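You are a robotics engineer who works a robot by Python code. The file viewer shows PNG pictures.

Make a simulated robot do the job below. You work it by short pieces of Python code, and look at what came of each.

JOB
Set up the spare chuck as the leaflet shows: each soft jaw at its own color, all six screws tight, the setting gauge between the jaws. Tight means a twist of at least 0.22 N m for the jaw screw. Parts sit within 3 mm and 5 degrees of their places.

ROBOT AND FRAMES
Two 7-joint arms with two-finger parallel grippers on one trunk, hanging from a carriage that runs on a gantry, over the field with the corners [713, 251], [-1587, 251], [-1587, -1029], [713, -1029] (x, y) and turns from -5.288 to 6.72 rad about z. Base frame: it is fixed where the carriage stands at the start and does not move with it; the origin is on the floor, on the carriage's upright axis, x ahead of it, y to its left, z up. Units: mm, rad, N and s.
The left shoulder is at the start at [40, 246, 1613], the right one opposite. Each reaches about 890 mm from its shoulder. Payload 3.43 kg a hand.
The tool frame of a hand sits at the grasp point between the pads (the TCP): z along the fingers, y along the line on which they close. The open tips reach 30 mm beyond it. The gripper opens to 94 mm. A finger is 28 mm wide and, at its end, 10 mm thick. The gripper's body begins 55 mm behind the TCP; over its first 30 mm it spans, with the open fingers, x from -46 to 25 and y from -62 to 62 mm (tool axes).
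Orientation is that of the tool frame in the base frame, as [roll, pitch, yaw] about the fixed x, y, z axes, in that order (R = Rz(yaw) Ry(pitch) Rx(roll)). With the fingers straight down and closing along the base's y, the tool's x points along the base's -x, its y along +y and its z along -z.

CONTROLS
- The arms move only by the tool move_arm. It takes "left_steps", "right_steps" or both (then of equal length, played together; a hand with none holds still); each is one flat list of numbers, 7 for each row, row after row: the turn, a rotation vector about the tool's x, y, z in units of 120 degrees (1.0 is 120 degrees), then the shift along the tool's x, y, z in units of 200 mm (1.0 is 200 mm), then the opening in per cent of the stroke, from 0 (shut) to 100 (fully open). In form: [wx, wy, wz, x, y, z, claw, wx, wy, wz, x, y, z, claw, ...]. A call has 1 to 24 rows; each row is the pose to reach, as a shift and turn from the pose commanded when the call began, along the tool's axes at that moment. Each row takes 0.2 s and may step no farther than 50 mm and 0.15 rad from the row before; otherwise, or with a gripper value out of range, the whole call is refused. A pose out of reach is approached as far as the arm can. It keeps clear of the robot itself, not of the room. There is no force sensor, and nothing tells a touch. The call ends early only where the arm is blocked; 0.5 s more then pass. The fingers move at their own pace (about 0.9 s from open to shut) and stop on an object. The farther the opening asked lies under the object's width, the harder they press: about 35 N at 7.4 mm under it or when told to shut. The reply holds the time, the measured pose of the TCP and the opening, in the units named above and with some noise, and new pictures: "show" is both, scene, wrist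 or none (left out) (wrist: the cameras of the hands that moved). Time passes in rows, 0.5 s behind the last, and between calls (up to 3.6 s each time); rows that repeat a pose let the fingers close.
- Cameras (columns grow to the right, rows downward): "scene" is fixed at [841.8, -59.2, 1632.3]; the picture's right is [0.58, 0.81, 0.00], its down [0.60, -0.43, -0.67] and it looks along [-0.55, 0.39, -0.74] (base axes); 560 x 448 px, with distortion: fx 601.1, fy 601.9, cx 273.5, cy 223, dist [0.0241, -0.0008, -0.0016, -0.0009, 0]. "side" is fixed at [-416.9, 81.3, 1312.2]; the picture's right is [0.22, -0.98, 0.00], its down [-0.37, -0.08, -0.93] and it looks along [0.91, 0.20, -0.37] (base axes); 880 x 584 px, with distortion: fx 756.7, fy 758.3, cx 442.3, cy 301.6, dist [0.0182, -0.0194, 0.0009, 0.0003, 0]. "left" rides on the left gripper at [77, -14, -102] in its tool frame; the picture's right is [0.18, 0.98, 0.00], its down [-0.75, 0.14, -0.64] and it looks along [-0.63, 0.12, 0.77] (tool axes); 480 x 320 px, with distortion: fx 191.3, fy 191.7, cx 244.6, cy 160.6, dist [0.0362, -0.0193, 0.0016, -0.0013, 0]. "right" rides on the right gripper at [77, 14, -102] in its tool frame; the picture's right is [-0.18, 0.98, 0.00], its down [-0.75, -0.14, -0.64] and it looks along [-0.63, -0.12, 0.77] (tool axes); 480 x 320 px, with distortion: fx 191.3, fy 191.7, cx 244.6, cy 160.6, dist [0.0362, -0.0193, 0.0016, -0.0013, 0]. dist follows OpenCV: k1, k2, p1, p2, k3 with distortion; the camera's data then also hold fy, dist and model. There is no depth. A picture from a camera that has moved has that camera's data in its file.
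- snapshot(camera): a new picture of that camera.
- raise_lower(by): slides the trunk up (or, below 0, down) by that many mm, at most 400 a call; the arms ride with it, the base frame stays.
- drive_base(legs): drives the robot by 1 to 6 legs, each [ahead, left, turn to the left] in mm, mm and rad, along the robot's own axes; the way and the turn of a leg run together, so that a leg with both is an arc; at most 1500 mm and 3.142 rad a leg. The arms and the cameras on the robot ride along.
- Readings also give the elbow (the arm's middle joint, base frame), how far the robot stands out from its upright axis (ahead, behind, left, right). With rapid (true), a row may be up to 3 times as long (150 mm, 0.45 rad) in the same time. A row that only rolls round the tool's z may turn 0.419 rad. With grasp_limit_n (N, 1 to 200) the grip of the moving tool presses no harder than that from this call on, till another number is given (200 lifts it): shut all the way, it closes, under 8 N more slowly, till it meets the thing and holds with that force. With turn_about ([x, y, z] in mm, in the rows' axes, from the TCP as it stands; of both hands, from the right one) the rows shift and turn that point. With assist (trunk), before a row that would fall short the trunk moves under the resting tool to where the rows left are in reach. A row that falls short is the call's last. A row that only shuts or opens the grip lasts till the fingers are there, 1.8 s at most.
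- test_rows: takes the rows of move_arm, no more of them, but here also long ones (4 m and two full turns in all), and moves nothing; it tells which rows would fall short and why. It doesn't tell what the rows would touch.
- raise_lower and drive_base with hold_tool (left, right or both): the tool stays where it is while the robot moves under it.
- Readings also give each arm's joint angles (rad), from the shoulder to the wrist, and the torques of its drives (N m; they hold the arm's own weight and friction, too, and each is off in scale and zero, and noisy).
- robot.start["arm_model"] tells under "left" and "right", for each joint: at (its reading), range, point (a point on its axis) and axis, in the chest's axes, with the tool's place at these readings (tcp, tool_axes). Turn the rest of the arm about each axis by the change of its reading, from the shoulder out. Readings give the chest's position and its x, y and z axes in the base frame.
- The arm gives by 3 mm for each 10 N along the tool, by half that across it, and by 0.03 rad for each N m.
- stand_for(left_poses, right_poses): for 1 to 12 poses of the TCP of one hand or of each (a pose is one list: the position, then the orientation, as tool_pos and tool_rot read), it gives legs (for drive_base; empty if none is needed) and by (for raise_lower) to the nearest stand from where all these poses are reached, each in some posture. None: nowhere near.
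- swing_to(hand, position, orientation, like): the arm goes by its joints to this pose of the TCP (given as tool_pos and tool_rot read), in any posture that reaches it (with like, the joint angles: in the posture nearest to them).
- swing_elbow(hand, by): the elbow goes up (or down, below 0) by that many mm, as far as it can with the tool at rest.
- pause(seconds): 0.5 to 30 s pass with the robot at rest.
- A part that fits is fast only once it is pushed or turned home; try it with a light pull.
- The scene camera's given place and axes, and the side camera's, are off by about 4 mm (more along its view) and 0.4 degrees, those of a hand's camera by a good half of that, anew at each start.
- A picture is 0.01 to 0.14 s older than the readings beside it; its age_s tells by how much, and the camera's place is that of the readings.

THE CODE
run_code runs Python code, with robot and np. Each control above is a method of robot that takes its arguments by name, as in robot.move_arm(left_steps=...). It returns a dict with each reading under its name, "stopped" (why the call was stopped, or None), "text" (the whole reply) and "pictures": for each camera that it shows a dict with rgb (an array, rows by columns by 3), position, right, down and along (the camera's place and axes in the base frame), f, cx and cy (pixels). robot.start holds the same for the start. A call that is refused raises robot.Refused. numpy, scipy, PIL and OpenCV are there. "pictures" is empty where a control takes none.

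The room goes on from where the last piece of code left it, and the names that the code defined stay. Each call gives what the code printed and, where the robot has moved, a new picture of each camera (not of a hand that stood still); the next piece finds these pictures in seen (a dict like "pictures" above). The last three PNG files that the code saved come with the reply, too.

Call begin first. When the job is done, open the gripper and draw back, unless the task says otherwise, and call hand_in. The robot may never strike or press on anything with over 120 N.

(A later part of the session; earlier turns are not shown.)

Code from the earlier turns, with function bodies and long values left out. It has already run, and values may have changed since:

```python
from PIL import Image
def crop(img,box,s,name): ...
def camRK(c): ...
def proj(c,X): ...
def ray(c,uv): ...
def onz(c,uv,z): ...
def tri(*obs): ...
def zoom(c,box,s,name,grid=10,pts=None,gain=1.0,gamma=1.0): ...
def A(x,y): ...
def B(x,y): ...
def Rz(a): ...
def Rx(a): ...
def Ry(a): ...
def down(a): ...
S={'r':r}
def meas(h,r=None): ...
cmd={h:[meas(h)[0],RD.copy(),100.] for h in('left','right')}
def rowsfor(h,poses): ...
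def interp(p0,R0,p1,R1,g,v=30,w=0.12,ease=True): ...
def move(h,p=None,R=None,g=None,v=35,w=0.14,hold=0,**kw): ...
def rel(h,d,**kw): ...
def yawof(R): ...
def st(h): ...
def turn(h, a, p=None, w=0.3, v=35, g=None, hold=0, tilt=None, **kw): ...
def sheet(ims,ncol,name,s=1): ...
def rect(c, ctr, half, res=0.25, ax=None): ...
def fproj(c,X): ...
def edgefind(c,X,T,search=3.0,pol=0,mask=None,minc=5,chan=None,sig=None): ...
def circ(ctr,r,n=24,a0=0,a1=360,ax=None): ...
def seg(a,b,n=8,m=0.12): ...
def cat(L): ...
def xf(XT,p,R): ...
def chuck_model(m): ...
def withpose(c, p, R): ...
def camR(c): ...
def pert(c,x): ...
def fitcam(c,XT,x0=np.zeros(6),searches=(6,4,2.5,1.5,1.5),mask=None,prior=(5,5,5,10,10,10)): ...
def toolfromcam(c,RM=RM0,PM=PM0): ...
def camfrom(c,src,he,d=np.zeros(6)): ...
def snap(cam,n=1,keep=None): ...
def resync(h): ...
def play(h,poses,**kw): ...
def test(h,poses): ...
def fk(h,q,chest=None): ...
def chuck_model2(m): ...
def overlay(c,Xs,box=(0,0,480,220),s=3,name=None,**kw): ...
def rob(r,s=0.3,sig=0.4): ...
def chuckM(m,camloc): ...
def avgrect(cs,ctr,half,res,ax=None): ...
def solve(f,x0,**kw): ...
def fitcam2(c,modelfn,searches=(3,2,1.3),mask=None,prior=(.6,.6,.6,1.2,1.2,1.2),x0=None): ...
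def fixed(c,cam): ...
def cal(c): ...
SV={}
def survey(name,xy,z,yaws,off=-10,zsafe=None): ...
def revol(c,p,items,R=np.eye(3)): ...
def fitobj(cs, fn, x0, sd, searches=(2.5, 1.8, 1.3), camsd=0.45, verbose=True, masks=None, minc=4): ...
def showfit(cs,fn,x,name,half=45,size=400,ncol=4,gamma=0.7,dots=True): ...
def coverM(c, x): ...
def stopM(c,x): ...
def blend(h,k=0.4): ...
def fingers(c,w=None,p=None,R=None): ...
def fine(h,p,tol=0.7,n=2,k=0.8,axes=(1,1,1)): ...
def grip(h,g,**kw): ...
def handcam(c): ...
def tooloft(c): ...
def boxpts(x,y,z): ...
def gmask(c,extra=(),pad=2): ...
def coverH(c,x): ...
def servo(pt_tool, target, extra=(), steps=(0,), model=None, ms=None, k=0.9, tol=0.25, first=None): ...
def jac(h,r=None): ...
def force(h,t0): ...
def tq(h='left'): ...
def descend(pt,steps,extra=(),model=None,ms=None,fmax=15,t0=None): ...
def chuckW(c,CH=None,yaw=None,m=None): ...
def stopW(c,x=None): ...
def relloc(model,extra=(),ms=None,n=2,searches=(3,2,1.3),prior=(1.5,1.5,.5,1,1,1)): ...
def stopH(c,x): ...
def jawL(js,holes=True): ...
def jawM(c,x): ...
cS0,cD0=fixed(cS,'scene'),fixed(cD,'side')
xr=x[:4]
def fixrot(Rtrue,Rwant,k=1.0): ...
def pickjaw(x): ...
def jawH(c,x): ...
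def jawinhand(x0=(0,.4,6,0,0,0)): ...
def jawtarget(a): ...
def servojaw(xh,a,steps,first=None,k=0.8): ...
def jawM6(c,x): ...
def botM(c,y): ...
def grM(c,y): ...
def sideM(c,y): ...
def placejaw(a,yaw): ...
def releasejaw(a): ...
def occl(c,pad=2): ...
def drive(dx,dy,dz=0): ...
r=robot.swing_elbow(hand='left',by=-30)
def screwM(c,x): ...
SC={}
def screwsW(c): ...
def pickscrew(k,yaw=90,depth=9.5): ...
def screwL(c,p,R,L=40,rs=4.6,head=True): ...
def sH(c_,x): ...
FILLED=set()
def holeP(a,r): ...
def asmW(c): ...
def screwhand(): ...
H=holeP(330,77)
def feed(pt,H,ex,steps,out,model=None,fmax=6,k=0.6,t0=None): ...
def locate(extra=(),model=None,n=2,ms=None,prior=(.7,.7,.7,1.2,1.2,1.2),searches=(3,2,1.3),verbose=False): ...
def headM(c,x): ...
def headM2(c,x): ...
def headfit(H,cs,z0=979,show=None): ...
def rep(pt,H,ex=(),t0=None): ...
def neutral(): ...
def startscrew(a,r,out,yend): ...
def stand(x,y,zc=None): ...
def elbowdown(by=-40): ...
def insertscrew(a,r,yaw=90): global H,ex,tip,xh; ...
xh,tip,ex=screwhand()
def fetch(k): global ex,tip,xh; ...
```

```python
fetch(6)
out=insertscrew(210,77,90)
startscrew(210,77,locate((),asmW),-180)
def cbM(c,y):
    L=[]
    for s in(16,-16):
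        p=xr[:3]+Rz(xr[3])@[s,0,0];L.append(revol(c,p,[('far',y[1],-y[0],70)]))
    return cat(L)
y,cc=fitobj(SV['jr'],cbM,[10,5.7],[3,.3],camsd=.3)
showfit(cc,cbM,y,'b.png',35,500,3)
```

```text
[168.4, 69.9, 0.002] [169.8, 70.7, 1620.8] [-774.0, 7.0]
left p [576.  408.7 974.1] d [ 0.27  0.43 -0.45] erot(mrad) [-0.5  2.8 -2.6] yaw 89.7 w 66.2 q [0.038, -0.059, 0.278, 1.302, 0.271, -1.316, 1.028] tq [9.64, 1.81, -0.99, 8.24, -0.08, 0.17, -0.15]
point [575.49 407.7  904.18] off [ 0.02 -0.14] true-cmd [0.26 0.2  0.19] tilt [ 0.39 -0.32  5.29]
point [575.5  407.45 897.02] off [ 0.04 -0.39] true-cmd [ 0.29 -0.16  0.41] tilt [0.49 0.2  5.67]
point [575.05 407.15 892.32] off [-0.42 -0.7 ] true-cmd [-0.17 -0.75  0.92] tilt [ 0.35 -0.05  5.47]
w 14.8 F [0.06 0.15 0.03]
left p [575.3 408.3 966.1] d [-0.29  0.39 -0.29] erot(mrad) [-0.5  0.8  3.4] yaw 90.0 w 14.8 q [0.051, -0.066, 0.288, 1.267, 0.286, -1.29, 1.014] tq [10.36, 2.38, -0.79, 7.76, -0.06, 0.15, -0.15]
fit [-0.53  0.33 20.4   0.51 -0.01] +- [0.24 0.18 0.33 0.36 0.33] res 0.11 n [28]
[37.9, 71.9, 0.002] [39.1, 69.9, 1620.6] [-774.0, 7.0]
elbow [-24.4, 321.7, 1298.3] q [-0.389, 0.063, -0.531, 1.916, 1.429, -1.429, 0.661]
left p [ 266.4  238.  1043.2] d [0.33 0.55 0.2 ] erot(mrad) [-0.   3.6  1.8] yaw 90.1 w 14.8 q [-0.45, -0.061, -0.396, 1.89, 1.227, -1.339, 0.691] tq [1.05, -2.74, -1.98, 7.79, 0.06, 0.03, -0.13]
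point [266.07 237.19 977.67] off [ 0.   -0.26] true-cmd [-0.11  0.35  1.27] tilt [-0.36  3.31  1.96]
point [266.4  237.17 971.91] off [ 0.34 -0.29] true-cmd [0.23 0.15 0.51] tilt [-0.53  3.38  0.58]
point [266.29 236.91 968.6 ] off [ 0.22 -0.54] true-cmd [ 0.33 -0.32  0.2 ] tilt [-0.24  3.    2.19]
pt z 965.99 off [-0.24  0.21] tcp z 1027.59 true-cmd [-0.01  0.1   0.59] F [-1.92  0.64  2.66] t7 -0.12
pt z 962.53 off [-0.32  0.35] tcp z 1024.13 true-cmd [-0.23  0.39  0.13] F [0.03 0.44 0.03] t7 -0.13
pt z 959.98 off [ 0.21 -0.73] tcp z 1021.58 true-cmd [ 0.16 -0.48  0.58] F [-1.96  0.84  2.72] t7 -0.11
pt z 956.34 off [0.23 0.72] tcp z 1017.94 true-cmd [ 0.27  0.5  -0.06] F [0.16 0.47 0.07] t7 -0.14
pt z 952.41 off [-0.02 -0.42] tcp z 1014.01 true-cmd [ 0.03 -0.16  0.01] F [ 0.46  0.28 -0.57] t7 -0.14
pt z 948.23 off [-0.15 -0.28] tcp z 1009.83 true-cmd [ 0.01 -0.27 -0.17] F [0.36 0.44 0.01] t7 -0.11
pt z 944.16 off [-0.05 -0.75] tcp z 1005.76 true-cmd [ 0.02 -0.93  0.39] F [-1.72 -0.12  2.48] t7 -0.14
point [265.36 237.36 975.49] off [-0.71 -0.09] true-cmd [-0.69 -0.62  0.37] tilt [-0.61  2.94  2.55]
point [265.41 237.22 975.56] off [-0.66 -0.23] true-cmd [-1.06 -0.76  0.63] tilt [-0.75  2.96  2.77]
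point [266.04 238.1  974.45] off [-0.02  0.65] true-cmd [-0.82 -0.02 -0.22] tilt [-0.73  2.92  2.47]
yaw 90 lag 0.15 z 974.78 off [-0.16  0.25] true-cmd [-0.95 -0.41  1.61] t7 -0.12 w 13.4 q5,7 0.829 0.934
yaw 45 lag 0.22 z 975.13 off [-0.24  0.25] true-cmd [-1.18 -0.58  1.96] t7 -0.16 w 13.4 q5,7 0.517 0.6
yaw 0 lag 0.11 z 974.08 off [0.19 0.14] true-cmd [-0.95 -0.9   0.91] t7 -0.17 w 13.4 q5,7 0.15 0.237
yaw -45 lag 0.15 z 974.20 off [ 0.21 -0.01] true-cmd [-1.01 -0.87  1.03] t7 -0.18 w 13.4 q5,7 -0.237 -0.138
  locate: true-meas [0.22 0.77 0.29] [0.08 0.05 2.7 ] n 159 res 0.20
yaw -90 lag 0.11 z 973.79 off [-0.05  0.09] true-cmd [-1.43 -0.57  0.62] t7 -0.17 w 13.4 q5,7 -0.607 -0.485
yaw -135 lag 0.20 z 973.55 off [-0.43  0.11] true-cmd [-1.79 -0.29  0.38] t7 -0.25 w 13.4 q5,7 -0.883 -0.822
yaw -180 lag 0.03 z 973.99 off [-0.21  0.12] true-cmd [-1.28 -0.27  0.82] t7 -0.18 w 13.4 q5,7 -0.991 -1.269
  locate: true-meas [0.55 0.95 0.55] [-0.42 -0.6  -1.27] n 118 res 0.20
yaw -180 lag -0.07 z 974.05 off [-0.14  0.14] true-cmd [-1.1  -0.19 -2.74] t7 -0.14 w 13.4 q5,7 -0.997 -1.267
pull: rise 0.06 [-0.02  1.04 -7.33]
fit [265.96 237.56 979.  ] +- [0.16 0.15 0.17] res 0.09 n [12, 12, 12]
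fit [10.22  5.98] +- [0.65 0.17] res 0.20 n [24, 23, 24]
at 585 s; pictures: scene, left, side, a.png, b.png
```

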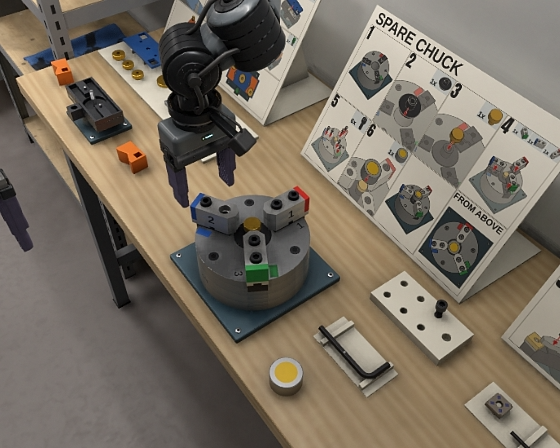

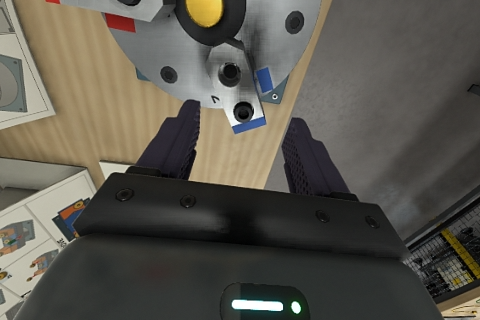

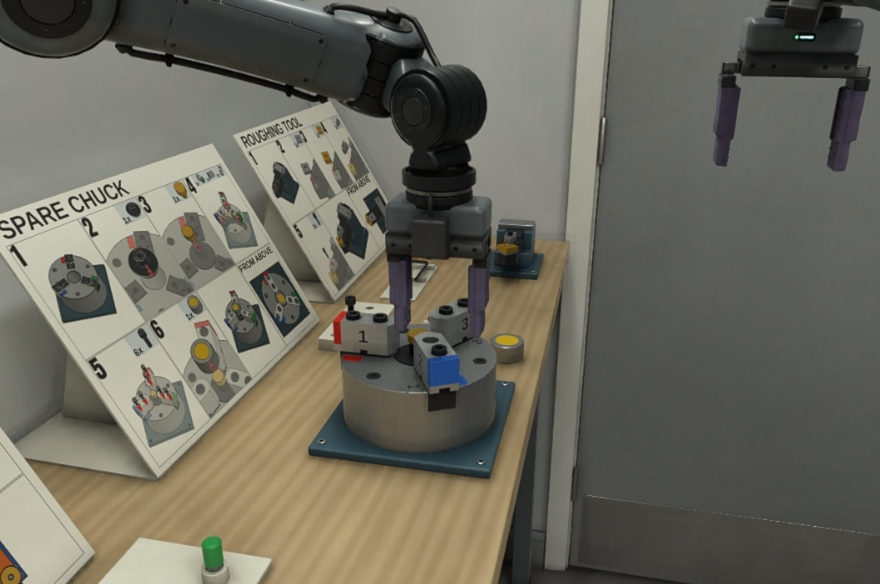

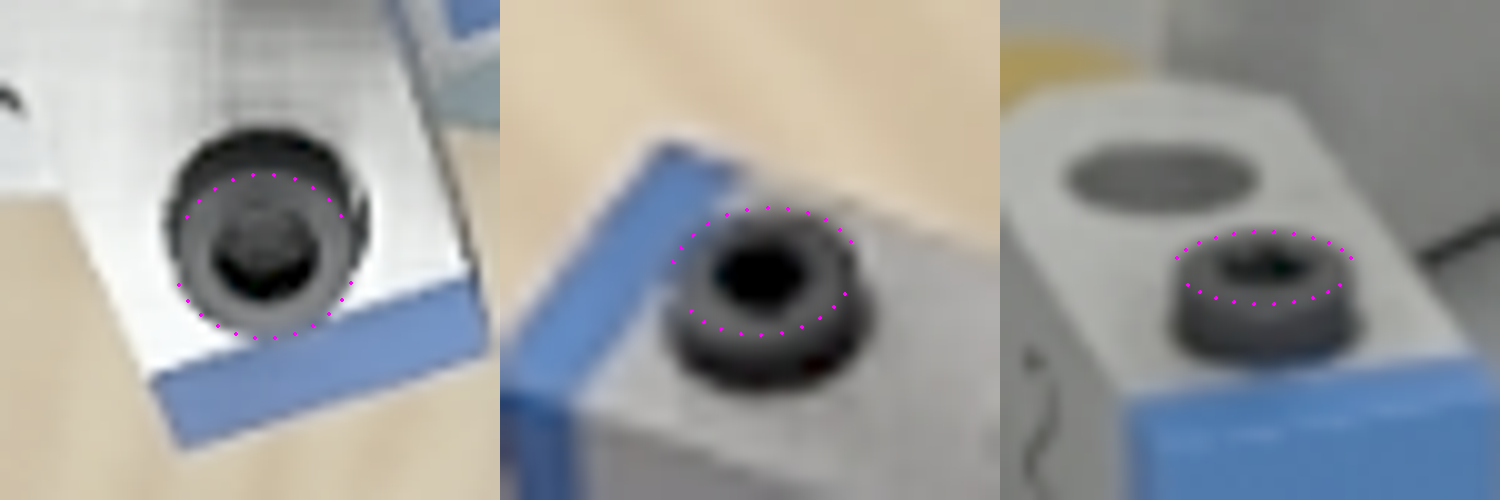

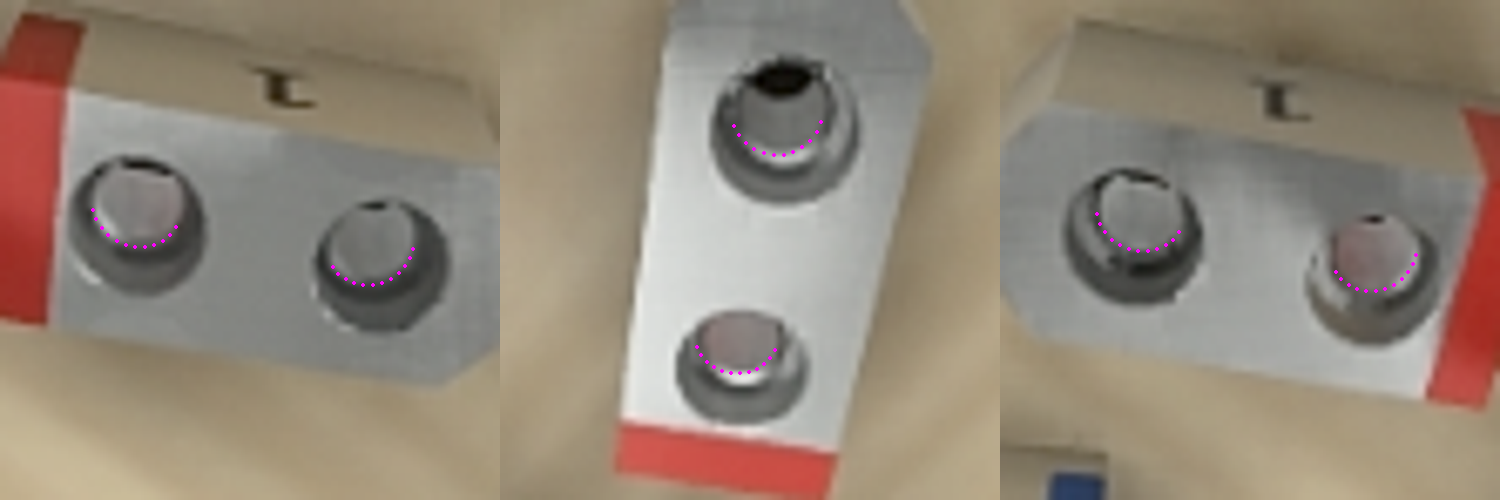

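```python
fetch(5)
out=insertscrew(210,45,60)
startscrew(210,45,locate((),asmW),-180)
```

```text
[168.0, 70.4, -0.0] [167.7, 68.7, 1620.5] [-774.0, 7.0]
left p [575.3 444.8 974.9] d [-0.1   0.52 -0.05] erot(mrad) [-2.5 -0.8  0.4] yaw 90.0 w 66.1 q [0.072, -0.044, 0.379, 1.269, 0.244, -1.314, 0.963] tq [9.91, 2.95, -0.89, 8.21, -0.05, 0.17, -0.14]
  locate: true-meas [0.19 0.62 0.06] [ 0.08 -0.02 -0.01] n 30 res 0.08
  locate: true-meas [-0.16 -0.22 -0.09] [-0.1   0.04  0.04] n 30 res 0.11
point [575.48 443.35 904.01] off [-0.02 -0.41] true-cmd [-0.88  0.12 -0.02] tilt [-2.6  -0.76  0.44]
  locate: true-meas [-0.33 -0.31 -0.07] [-0.13  0.1   0.08] n 30 res 0.07
point [574.88 443.96 896.23] off [-0.62  0.21] true-cmd [-1.45  0.43 -0.59] tilt [-2.63  0.49  0.47]
  locate: true-meas [-0.04 -0.24 -0.33] [-0.15 -0.03  0.02] n 30 res 0.10
point [576.6  442.83 892.47] off [ 1.1  -0.93] true-cmd [-0.22 -0.55  0.07] tilt [-2.65 -0.82  0.42]
w 14.8 F [ 0.56  0.53 -0.86]
left p [576.5 443.9 967.1] d [-0.58  0.39 -0.29] erot(mrad) [-2.5 -0.8  0.4] yaw 90.0 w 14.8 q [0.089, -0.045, 0.386, 1.23, 0.253, -1.288, 0.948] tq [10.89, 4.07, -0.66, 7.77, -0.11, 0.03, -0.17]
fit [-0.48  0.56 20.38 -0.05 -0.79] +- [0.25 0.2  0.33 0.37 0.33] res 0.13 n [33]
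[40.1, 72.1, -0.003] [41.5, 70.5, 1621.4] [-774.0, 7.0]
left p [ 293.   252.7 1042.5] d [-0.77 -0.77 -0.5 ] erot(mrad) [-2.7  3.4  4.4] yaw 60.3 w 14.8 q [-0.471, 0.113, -0.318, 1.934, 0.365, -1.447, 1.025] tq [1.03, 0.13, -0.64, 8.63, 0.0, 0.15, -0.09]
point [292.88 254.42 975.32] off [-0.89  0.95] true-cmd [-1.18 -0.12 -1.1 ] tilt [-1.83  1.76  3.37]
point [293.94 253.45 970.14] off [ 0.18 -0.03] true-cmd [-0.68 -0.4  -1.28] tilt [-2.25  2.75  3.95]
point [294.03 253.48 967.16] off [0.26 0.01] true-cmd [-0.46 -0.32 -1.26] tilt [-2.94  2.83  4.27]
pt z 965.00 off [0.57 0.38] tcp z 1026.57 true-cmd [-0.06 -0.05 -0.43] F [-1.62  0.77  2.52] t7 -0.12
pt z 960.53 off [0.3  0.23] tcp z 1022.11 true-cmd [ 0.02  0.04 -1.89] F [-1.14  0.87  1.54] t7 -0.15
pt z 957.77 off [0.24 0.25] tcp z 1019.35 true-cmd [ 0.12  0.17 -1.65] F [-0.15  0.85  1.36] t7 -0.15
pt z 955.85 off [-0.12 -0.06] tcp z 1017.43 true-cmd [-0.09  0.01 -0.57] F [-1.48  1.14  2.43] t7 -0.17
pt z 951.98 off [-0.09 -0.13] tcp z 1013.56 true-cmd [-0.16 -0.07 -0.44] F [-1.98  1.4   3.71] t7 -0.16
pt z 947.26 off [-0.4  -0.38] tcp z 1008.84 true-cmd [-0.48 -0.39 -1.16] F [-1.51  1.4   2.83] t7 -0.14
pt z 943.04 off [-0.53 -0.58] tcp z 1004.62 true-cmd [-0.85 -0.81 -1.74] F [ 0.12 -0.21 -0.65] t7 -0.15
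point [293.36 252.95 976.42] off [-0.4  -0.53] true-cmd [-1.15 -0.81 -0.72] tilt [-1.51  2.18  4.82]
point [293.85 253.93 974.08] off [0.08 0.45] true-cmd [-0.91 -0.15 -1.95] tilt [-1.36  2.21  5.03]
point [294.04 253.77 976.29] off [0.27 0.29] true-cmd [-0.75 -0.04 -0.95] tilt [-1.26  1.29  4.75]
yaw 60 lag 0.28 z 976.13 off [0.02 0.42] true-cmd [-0.93  0.1   0.39] t7 -0.18 w 13.6 q5,7 0.326 0.99
yaw 15 lag 0.18 z 976.07 off [0.22 0.16] true-cmd [-0.94 -0.34  0.32] t7 -0.16 w 13.6 q5,7 -0.047 0.592
yaw -30 lag 0.13 z 976.01 off [ 0.15 -0.06] true-cmd [-1.13 -0.54  0.27] t7 -0.15 w 13.6 q5,7 -0.424 0.201
yaw -75 lag -0.12 z 975.73 off [ 0.16 -0.3 ] true-cmd [-1.28 -0.55 -0.01] t7 -0.17 w 13.6 q5,7 -0.813 -0.091
yaw -120 lag 0.23 z 975.00 off [-0.42 -0.34] true-cmd [-1.88 -0.37 -0.74] t7 -0.17 w 13.6 q5,7 -1.016 -0.461
  locate: true-meas [0.8  1.44 0.14] [-0.06 -0.24  1.93] n 99 res 0.21
yaw -165 lag 0.06 z 974.94 off [-0.86  0.11] true-cmd [-2.18  0.24 -0.81] t7 -0.14 w 13.6 q5,7 -1.037 -1.004
yaw -180 lag -0.29 z 975.62 off [-0.25  0.11] true-cmd [-1.45  0.16 -0.12] t7 -0.19 w 13.6 q5,7 -1.033 -1.204
yaw -180 lag -0.25 z 975.71 off [-0.18  0.12] true-cmd [-1.26  0.19 -2.72] t7 -0.09 w 13.6 q5,7 -1.038 -1.201
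pull: rise 0.08 [-1.95  3.12 -3.01]
fit [293.48 253.61 978.76] +- [0.16 0.14 0.18] res 0.06 n [12, 12, 12]
at 646 s; pictures: scene, right, left, side, a.png
```

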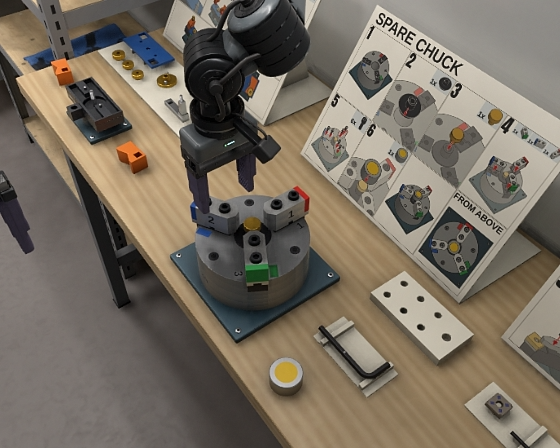

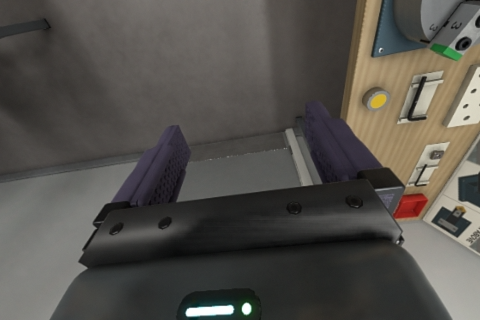

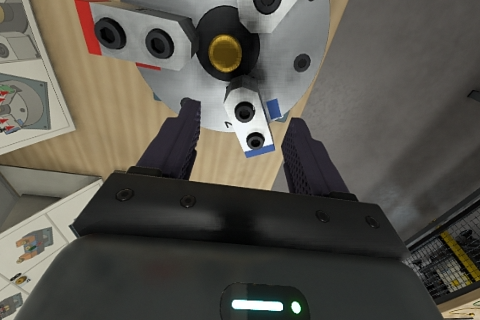

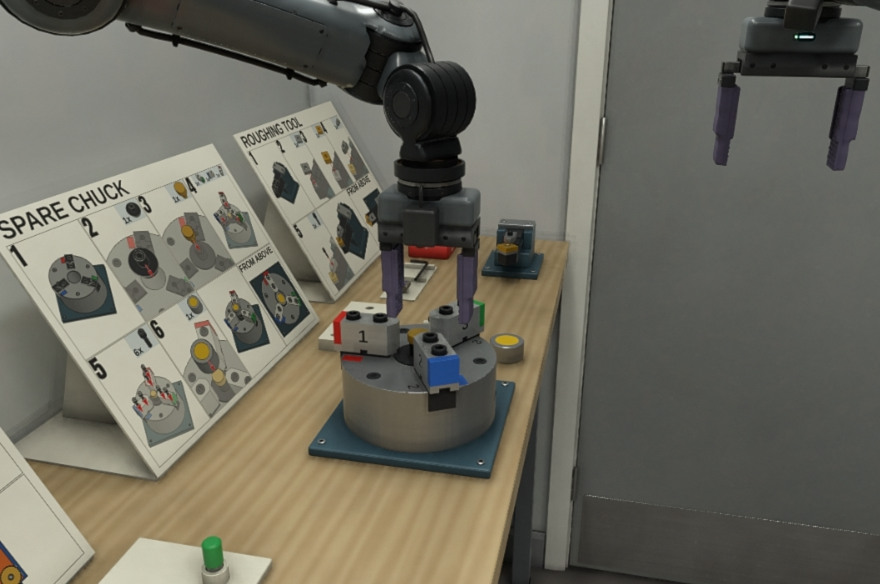

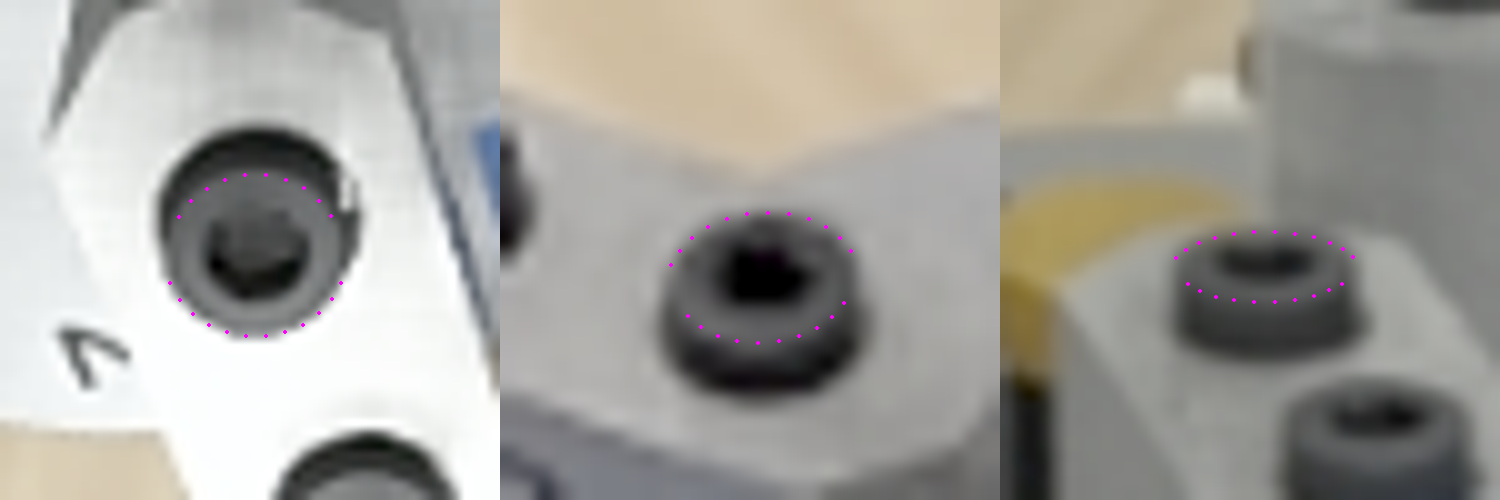

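```python
# key frame: origin at the long arm's tip, z up along the long arm, x along the short arm
def keyL(c,p,R,ks,zr=(4,90),bend=True,short=True,tip=True,n=14):
    Ll,Ls,rb,rv=ks;cl=R.T@(c['position']-p);X=[];T=[]
    ey=np.array([0,1.,0]);an=np.radians(np.arange(6)*60)
    def add(q,d):
        u=np.cross(ey,d);V=rv*(np.outer(np.cos(an),u)+np.outer(np.sin(an),ey));nn=np.cross(d,cl-q);s=V@nn
        for i in(s.argmax(),s.argmin()): X.append(q+V[i]);T.append(d)
    for z in np.linspace(zr[0],min(zr[1],Ll-rb),n): add(np.array([0,0,z]),np.array([0,0,1.]))
    if bend:
        for a in np.radians([15,35,55,75]): add(np.array([rb-rb*np.cos(a),0,Ll-rb+rb*np.sin(a)]),np.array([np.sin(a),0,np.cos(a)]))
    if short:
        for x in np.linspace(rb+2,Ls-4,5): add(np.array([x,0,Ll]),np.array([1.,0,0]))
    def cap(q,d): # outline of an end face; d points out of the key
        u=np.cross(ey,d);V=(rv-.15)*(np.outer(np.cos(an),u)+np.outer(np.sin(an),ey));v=cl-q;facing=v@d>0
        for i in range(6):
            a,b=V[i],V[(i+1)%6];m=(a+b)/2;cs=m@v/np.linalg.norm(m)/np.linalg.norm(v-(v@d)*d)
            if (cs<-0.3 if facing else cs>0.3):
                for s in(.3,.7): X.append(q+a+(b-a)*s);T.append((b-a)/np.linalg.norm(b-a))
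    if tip: cap(np.zeros(3),np.array([0,0,-1.]))
    if short: cap(np.array([Ls,0,Ll]),np.array([1.,0,0]))
    return xf((np.array(X),np.array(T)),p,R)
RK0=np.array([[0,1,0],[0,0,1],[1,0,0.]]).T  # x->+y, y->+z, z->+x
def keyM(c,x): return keyL(c,x[:3],Rz(x[3])@RK0,x[4:8])
xk,cc=fitobj(SV['key']+[cS0],keyM,[487.5,288,865,0,104,40,12,4.6],[2,2,2,2,3,3,4,.4],minc=8)
showfit(cc,keyM,xk,'a.png',62,700,2,gamma=.6)
def restM(c,y):
    return cat([seg([y[0],278,y[2]],[y[0],281,y[2]],2),seg([y[0],298,y[2]],[y[0],330,y[2]],6),seg([y[1],298,y[2]],[y[1],330,y[2]],6),
                seg([520,y[4],y[3]],[575,y[4],y[3]],8),seg([520,y[5],y[3]],[575,y[5],y[3]],8)])
fitobj(SV['key']+[cS0],restM,[502.5,510,861,851,275,333],[2,2,2,3,4,4],searches=(3,2,1.3));
```

```text
fit [487.87 288.46 864.25  -0.01 103.88  39.71  13.24   4.39] +- [0.32 0.27 0.54 0.08 0.29 0.18 0.28 0.03] res 0.09 n [56, 56, 58, 54]
fit [502.87 510.47 859.62 852.57 275.72 335.08] +- [0.35 0.33 0.85 1.09 0.29 0.54] res 0.07 n [30, 30, 30, 30]
at 646 s; pictures: a.png
```

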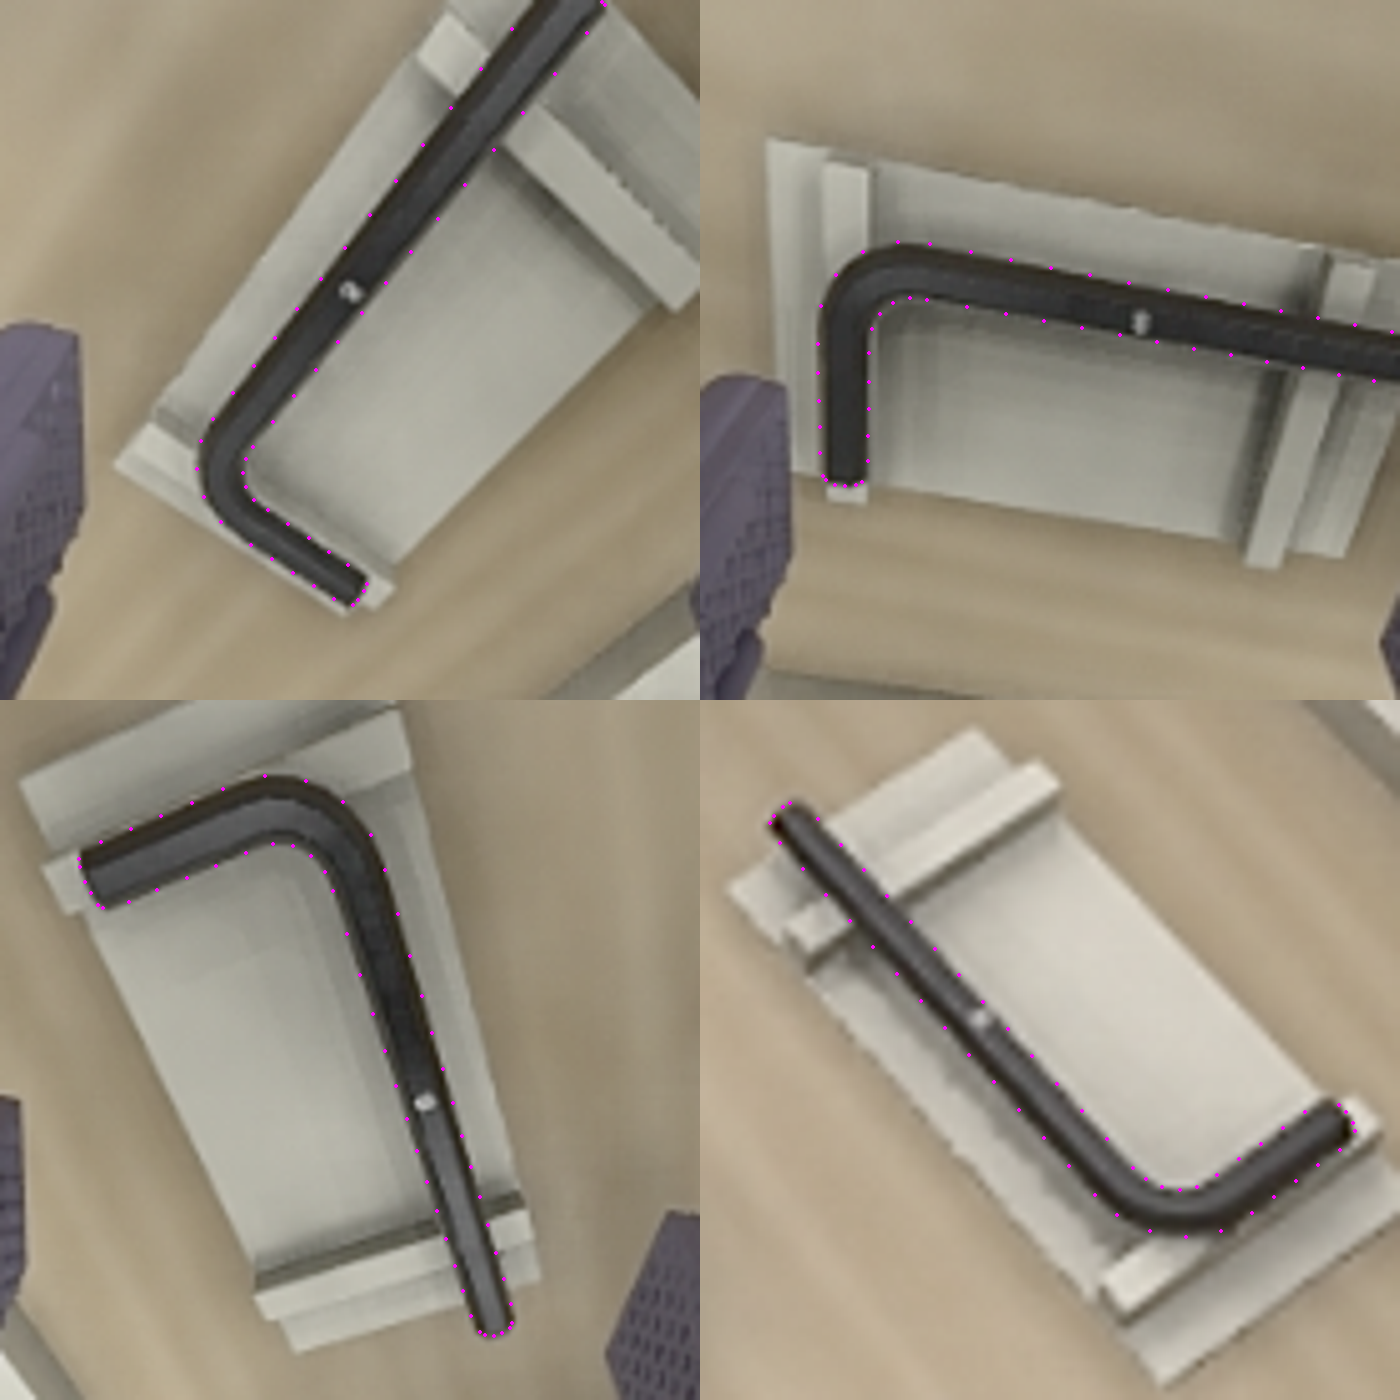

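```python
ks=xk[4:8].copy()
turn('left',60,p=np.r_[cmd['left'][0][:2],1060]);st('left')
move('left',[130,330,1130],down(60));st('left');print(S['r']['left_elbow'])
resync('right');cmd['right'][1]=down(0)
stand(170,200,1570);st('left');st('right');print(S['r']['left_elbow'],S['r']['right_elbow'])
p0,R0,_=cmd['right']
test('right',[(np.array([528,288.5,1050]),down(0),40),(np.array([528,288.5,950]),down(0),40),(np.array([528,288.5,887]),down(0),40)]);
```

```text
left p [ 295.9  253.9 1058.9] d [ 0.81  0.2  -1.1 ] erot(mrad) [ 1.9  5.3 -2.6] yaw 59.9 w 65.7 q [-0.482, 0.129, -0.211, 1.991, -0.178, -1.499, 1.471] tq [0.99, -0.09, -0.06, 8.64, -0.01, 0.09, -0.13]
left p [ 130.1  329.  1127.9] d [ 0.1 -1.  -2.1] erot(mrad) [2.2 1.7 0.4] yaw 60.0 w 65.7 q [-1.091, -0.18, 0.197, 2.417, -0.358, -1.307, 1.145] tq [-6.38, 0.37, -0.08, 7.64, 0.06, -0.01, -0.09]
[-201.0, 263.1, 1437.1]
stopped in leg 1: the robot was blocked; the commanded pose is now the measured one
[135.2, 166.5, 0.002] [137.2, 165.9, 1570.0] [-722.0, 59.0]
left p [ 226.2  425.5 1076.8] d [ 0.1 -1.  -2.1] erot(mrad) [4.4 1.6 3.4] yaw 60.2 w 65.7 q [-1.093, -0.176, 0.195, 2.417, -0.349, -1.307, 1.141] tq [-6.38, 0.4, -0.09, 7.68, 0.04, 0.14, -0.11]
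right p [ 468.5   20.7 1138.3] d [ 0. -0. -0.] erot(mrad) [0.6 1.  0.6] yaw 0.0 w 93.7 q [-0.209, 0.044, -0.3, 2.142, -0.059, -1.929, 0.358] tq [4.69, -1.7, -0.11, 8.2, -0.03, 0.05, 0.08]
[-105.1, 357.9, 1386.9] [139.7, -88.4, 1231.6]
right hand would fall short: row 1, 2, 3 (row 1: the arm would meet the robot's body; short by 51.0 mm and 0.0 rad; the last pose is in reach with the trunk moved by -100.0 mm; with assist the robot looks for a place from which the rows are in reach)
at 664 s; pictures: scene, right, left, side
```

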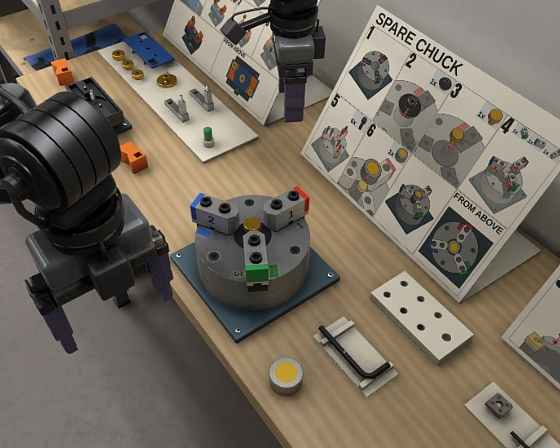

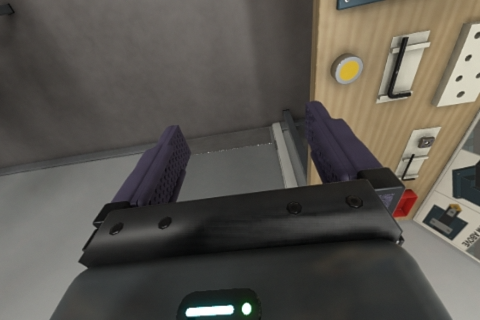

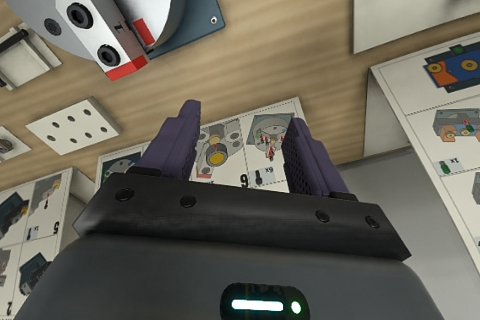

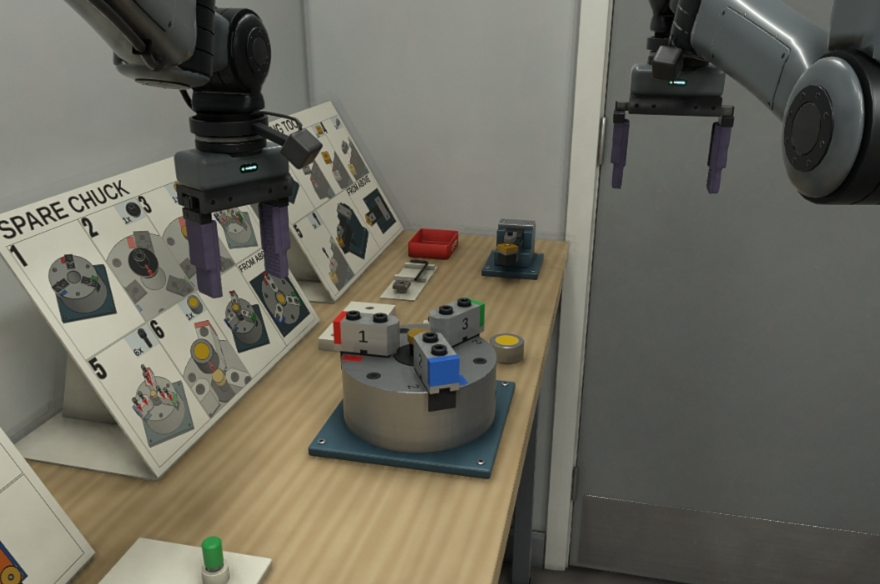

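```python
print(r['text'] if 0 else S['r']['text'][-420:])
drive(0,-70);resync('left');resync('right');cmd['left'][1]=down(60);cmd['right'][1]=down(0)
move('right',[480,-60,1080],down(0));
ps=interp(cmd['right'][0],cmd['right'][1],[480,-60,1080],down(70),100,35,.14)
ps2=interp([480,-60,1080],down(70),[520,20,1180],down(70)@Ry(-95),100,35,.14)
print((down(70)@Ry(-95)).T,(down(70)@Ry(95)).T)
```

```text
7
right_joint angles: [-0.209, 0.044, -0.3, 2.142, -0.059, -1.929, 0.358]
right_joint torques: [4.69, -1.7, -0.11, 8.2, -0.03, 0.05, 0.08]
right_elbow: [139.7, -88.4, 1231.6]
trunk travel left (down, up): [-722.0, 59.0]
robot x, y, heading: [135.2, 166.5, 0.002]
stands out: [381.0, 317.0, 313.0, 316.0]
chest position: [137.2, 165.9, 1570.0]
chest axes: [[1.0, 0.0006, 0.0], [-0.0006, 1.0, 0.0001], [0.0, -0.0001, 1.0]]
[138.5, 95.0, 0.002] [137.6, 95.0, 1569.0] [-722.0, 59.0]
[[ 0.03  0.08 -1.  ]
 [-0.94  0.34  0.  ]
 [ 0.34  0.94  0.09]] [[ 0.03  0.08  1.  ]
 [-0.94  0.34  0.  ]
 [-0.34 -0.94  0.09]]
at 666 s; pictures: scene, right, left, side
```

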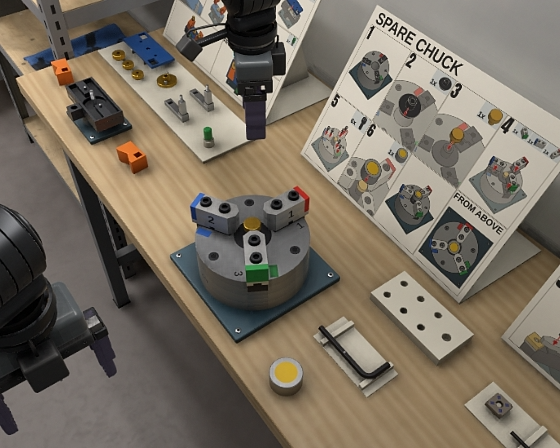

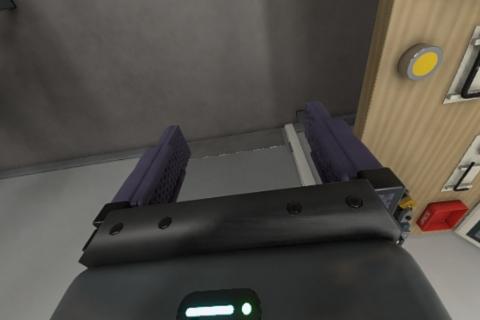

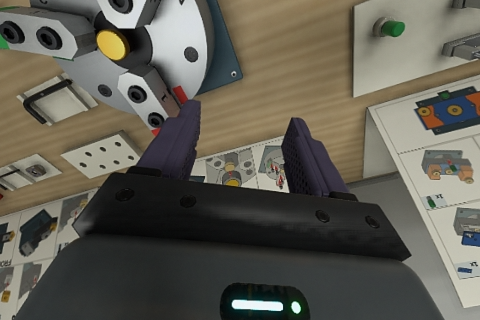

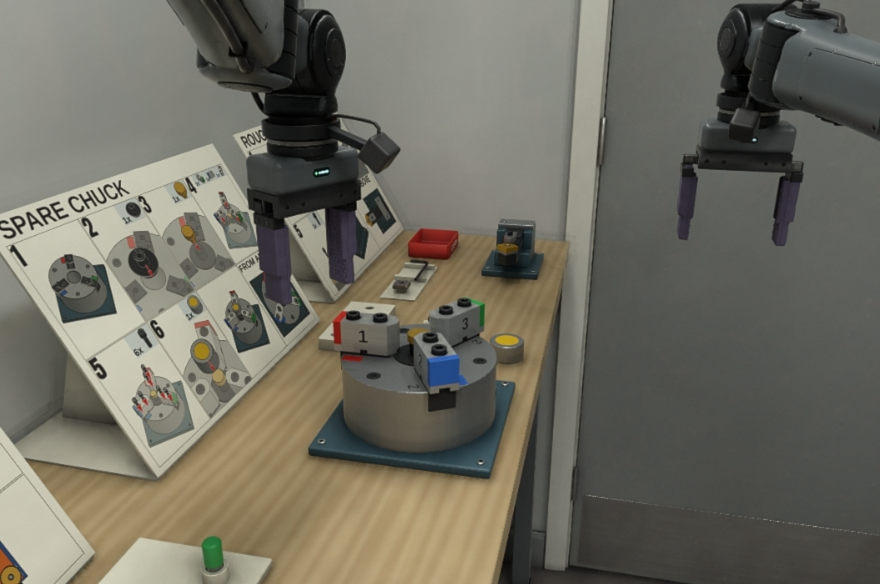

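```python
Rt=down(70)@Ry(-95)
ps=interp(cmd['right'][0],cmd['right'][1],[480,0,1060],down(35)@Ry(-45),100,35,.14)+interp([480,0,1060],down(35)@Ry(-45),[480,70,1130],Rt,100,35,.14)
print(len(ps));r=test('right',ps[1::2])
if 'every row' in r['text']:
    play('right',ps);st('right');c=snap('right',2);zoom(c,(0,0,480,320),3,'a.png',0)
    Image.open('a.png').rotate(180).save('a.png')
```

```text
23
every row is in reach
right p [ 478.3   68.2 1132. ] d [-1.7 -1.8  2. ] erot(mrad) [ 0.4 -0.5 -0.7] yaw 70.0 w 93.7 q [-0.211, 0.37, -0.356, 1.623, -0.824, 0.471, -0.024] tq [4.56, 2.51, 1.49, 7.97, -0.14, 1.1, 0.0]
at 671 s; pictures: scene, right, side, a.png
```

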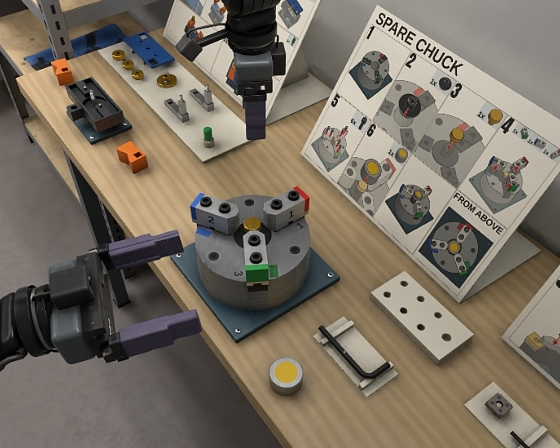

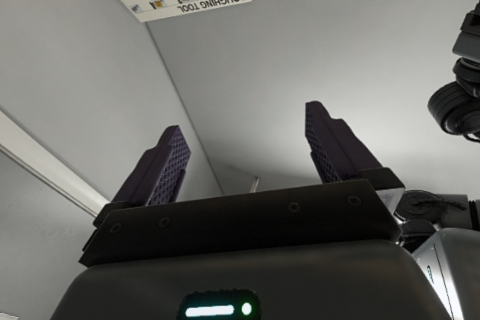

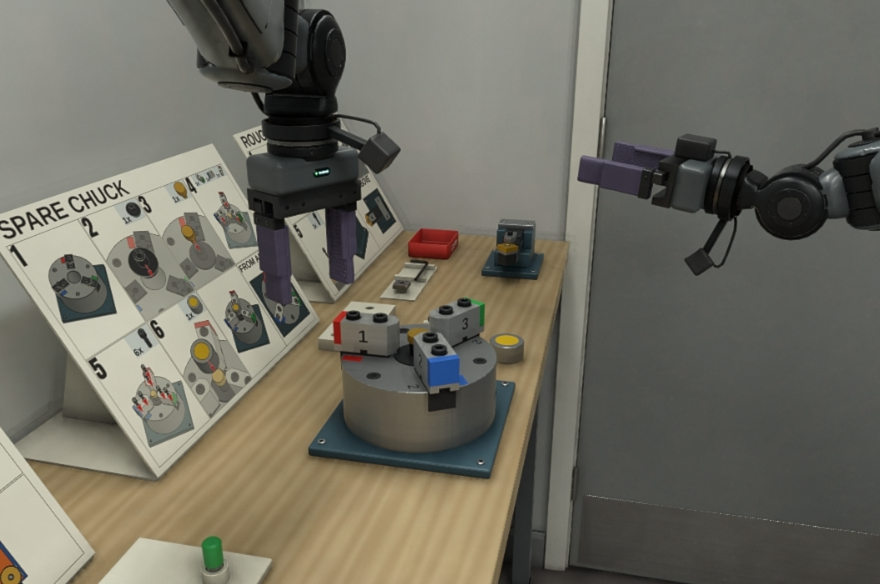

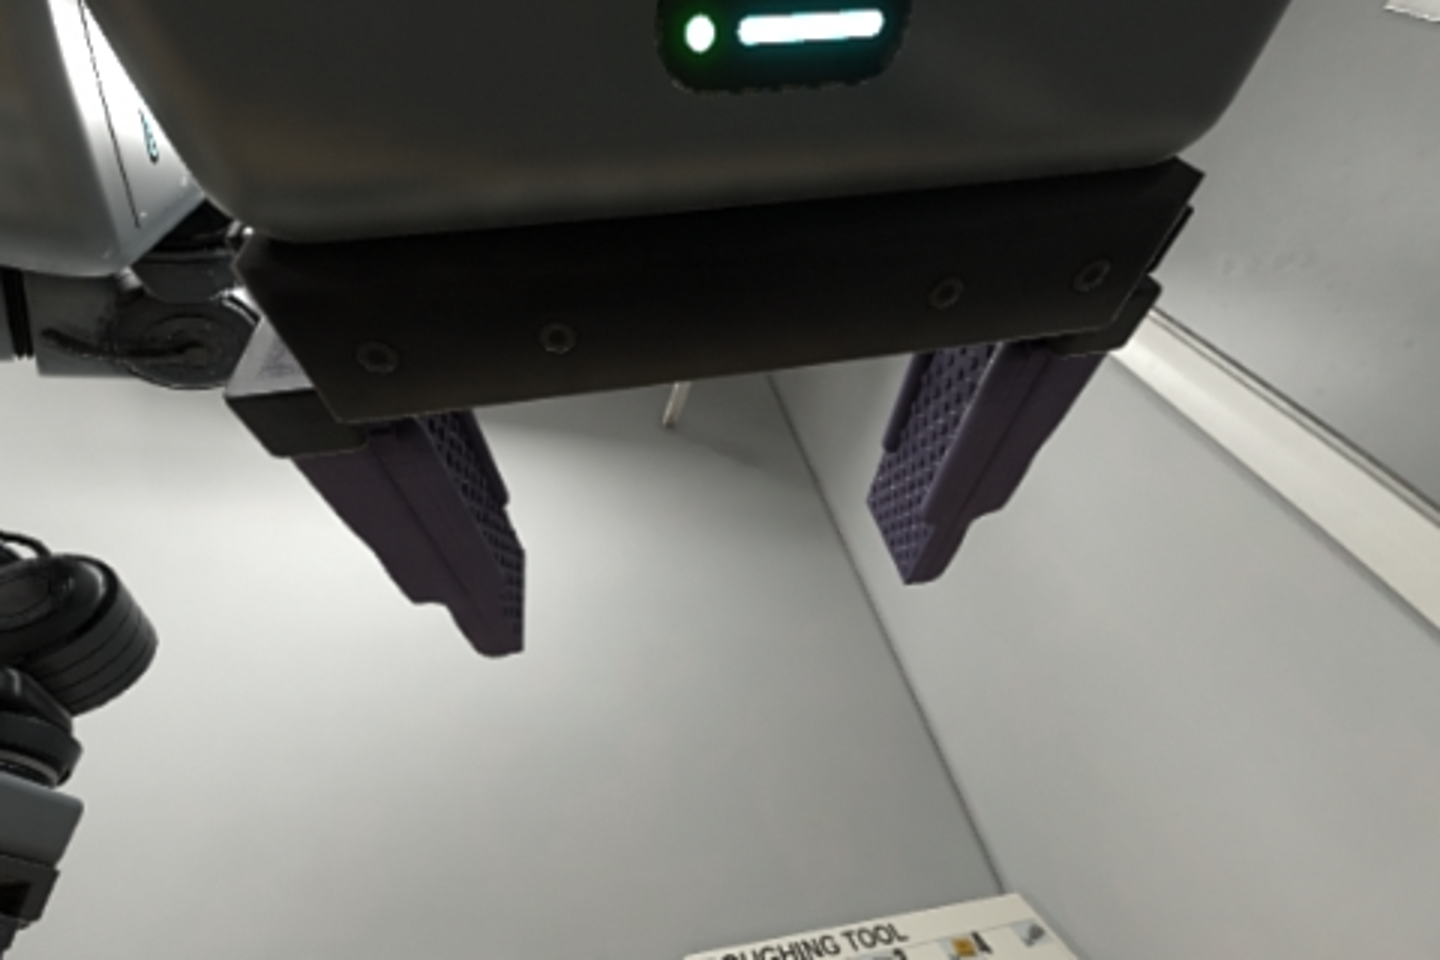

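```python
Rt2=down(80)@Ry(-140)
ps=interp(cmd['right'][0],cmd['right'][1],[470,20,1250],Rt2,100,35,.14)
r=test('right',ps)
if 'every row' in r['text']:
    play('right',ps);st('right');c=snap('right',2);cU=c;zoom(c,(0,0,480,320),3,'a.png',0)
    Image.open('a.png').rotate(180).save('a.png')
```

```text
every row is in reach
right p [ 469.5   20.4 1250.9] d [-0.5  0.4  0.9] erot(mrad) [-0.  -0.8 -1.6] yaw 80.0 w 93.7 q [-0.007, 0.398, -0.496, 1.456, -1.047, 1.335, -0.14] tq [7.98, 2.45, 2.62, 7.14, -0.2, 0.75, -0.02]
at 674 s; pictures: scene, right, side, a.png
```

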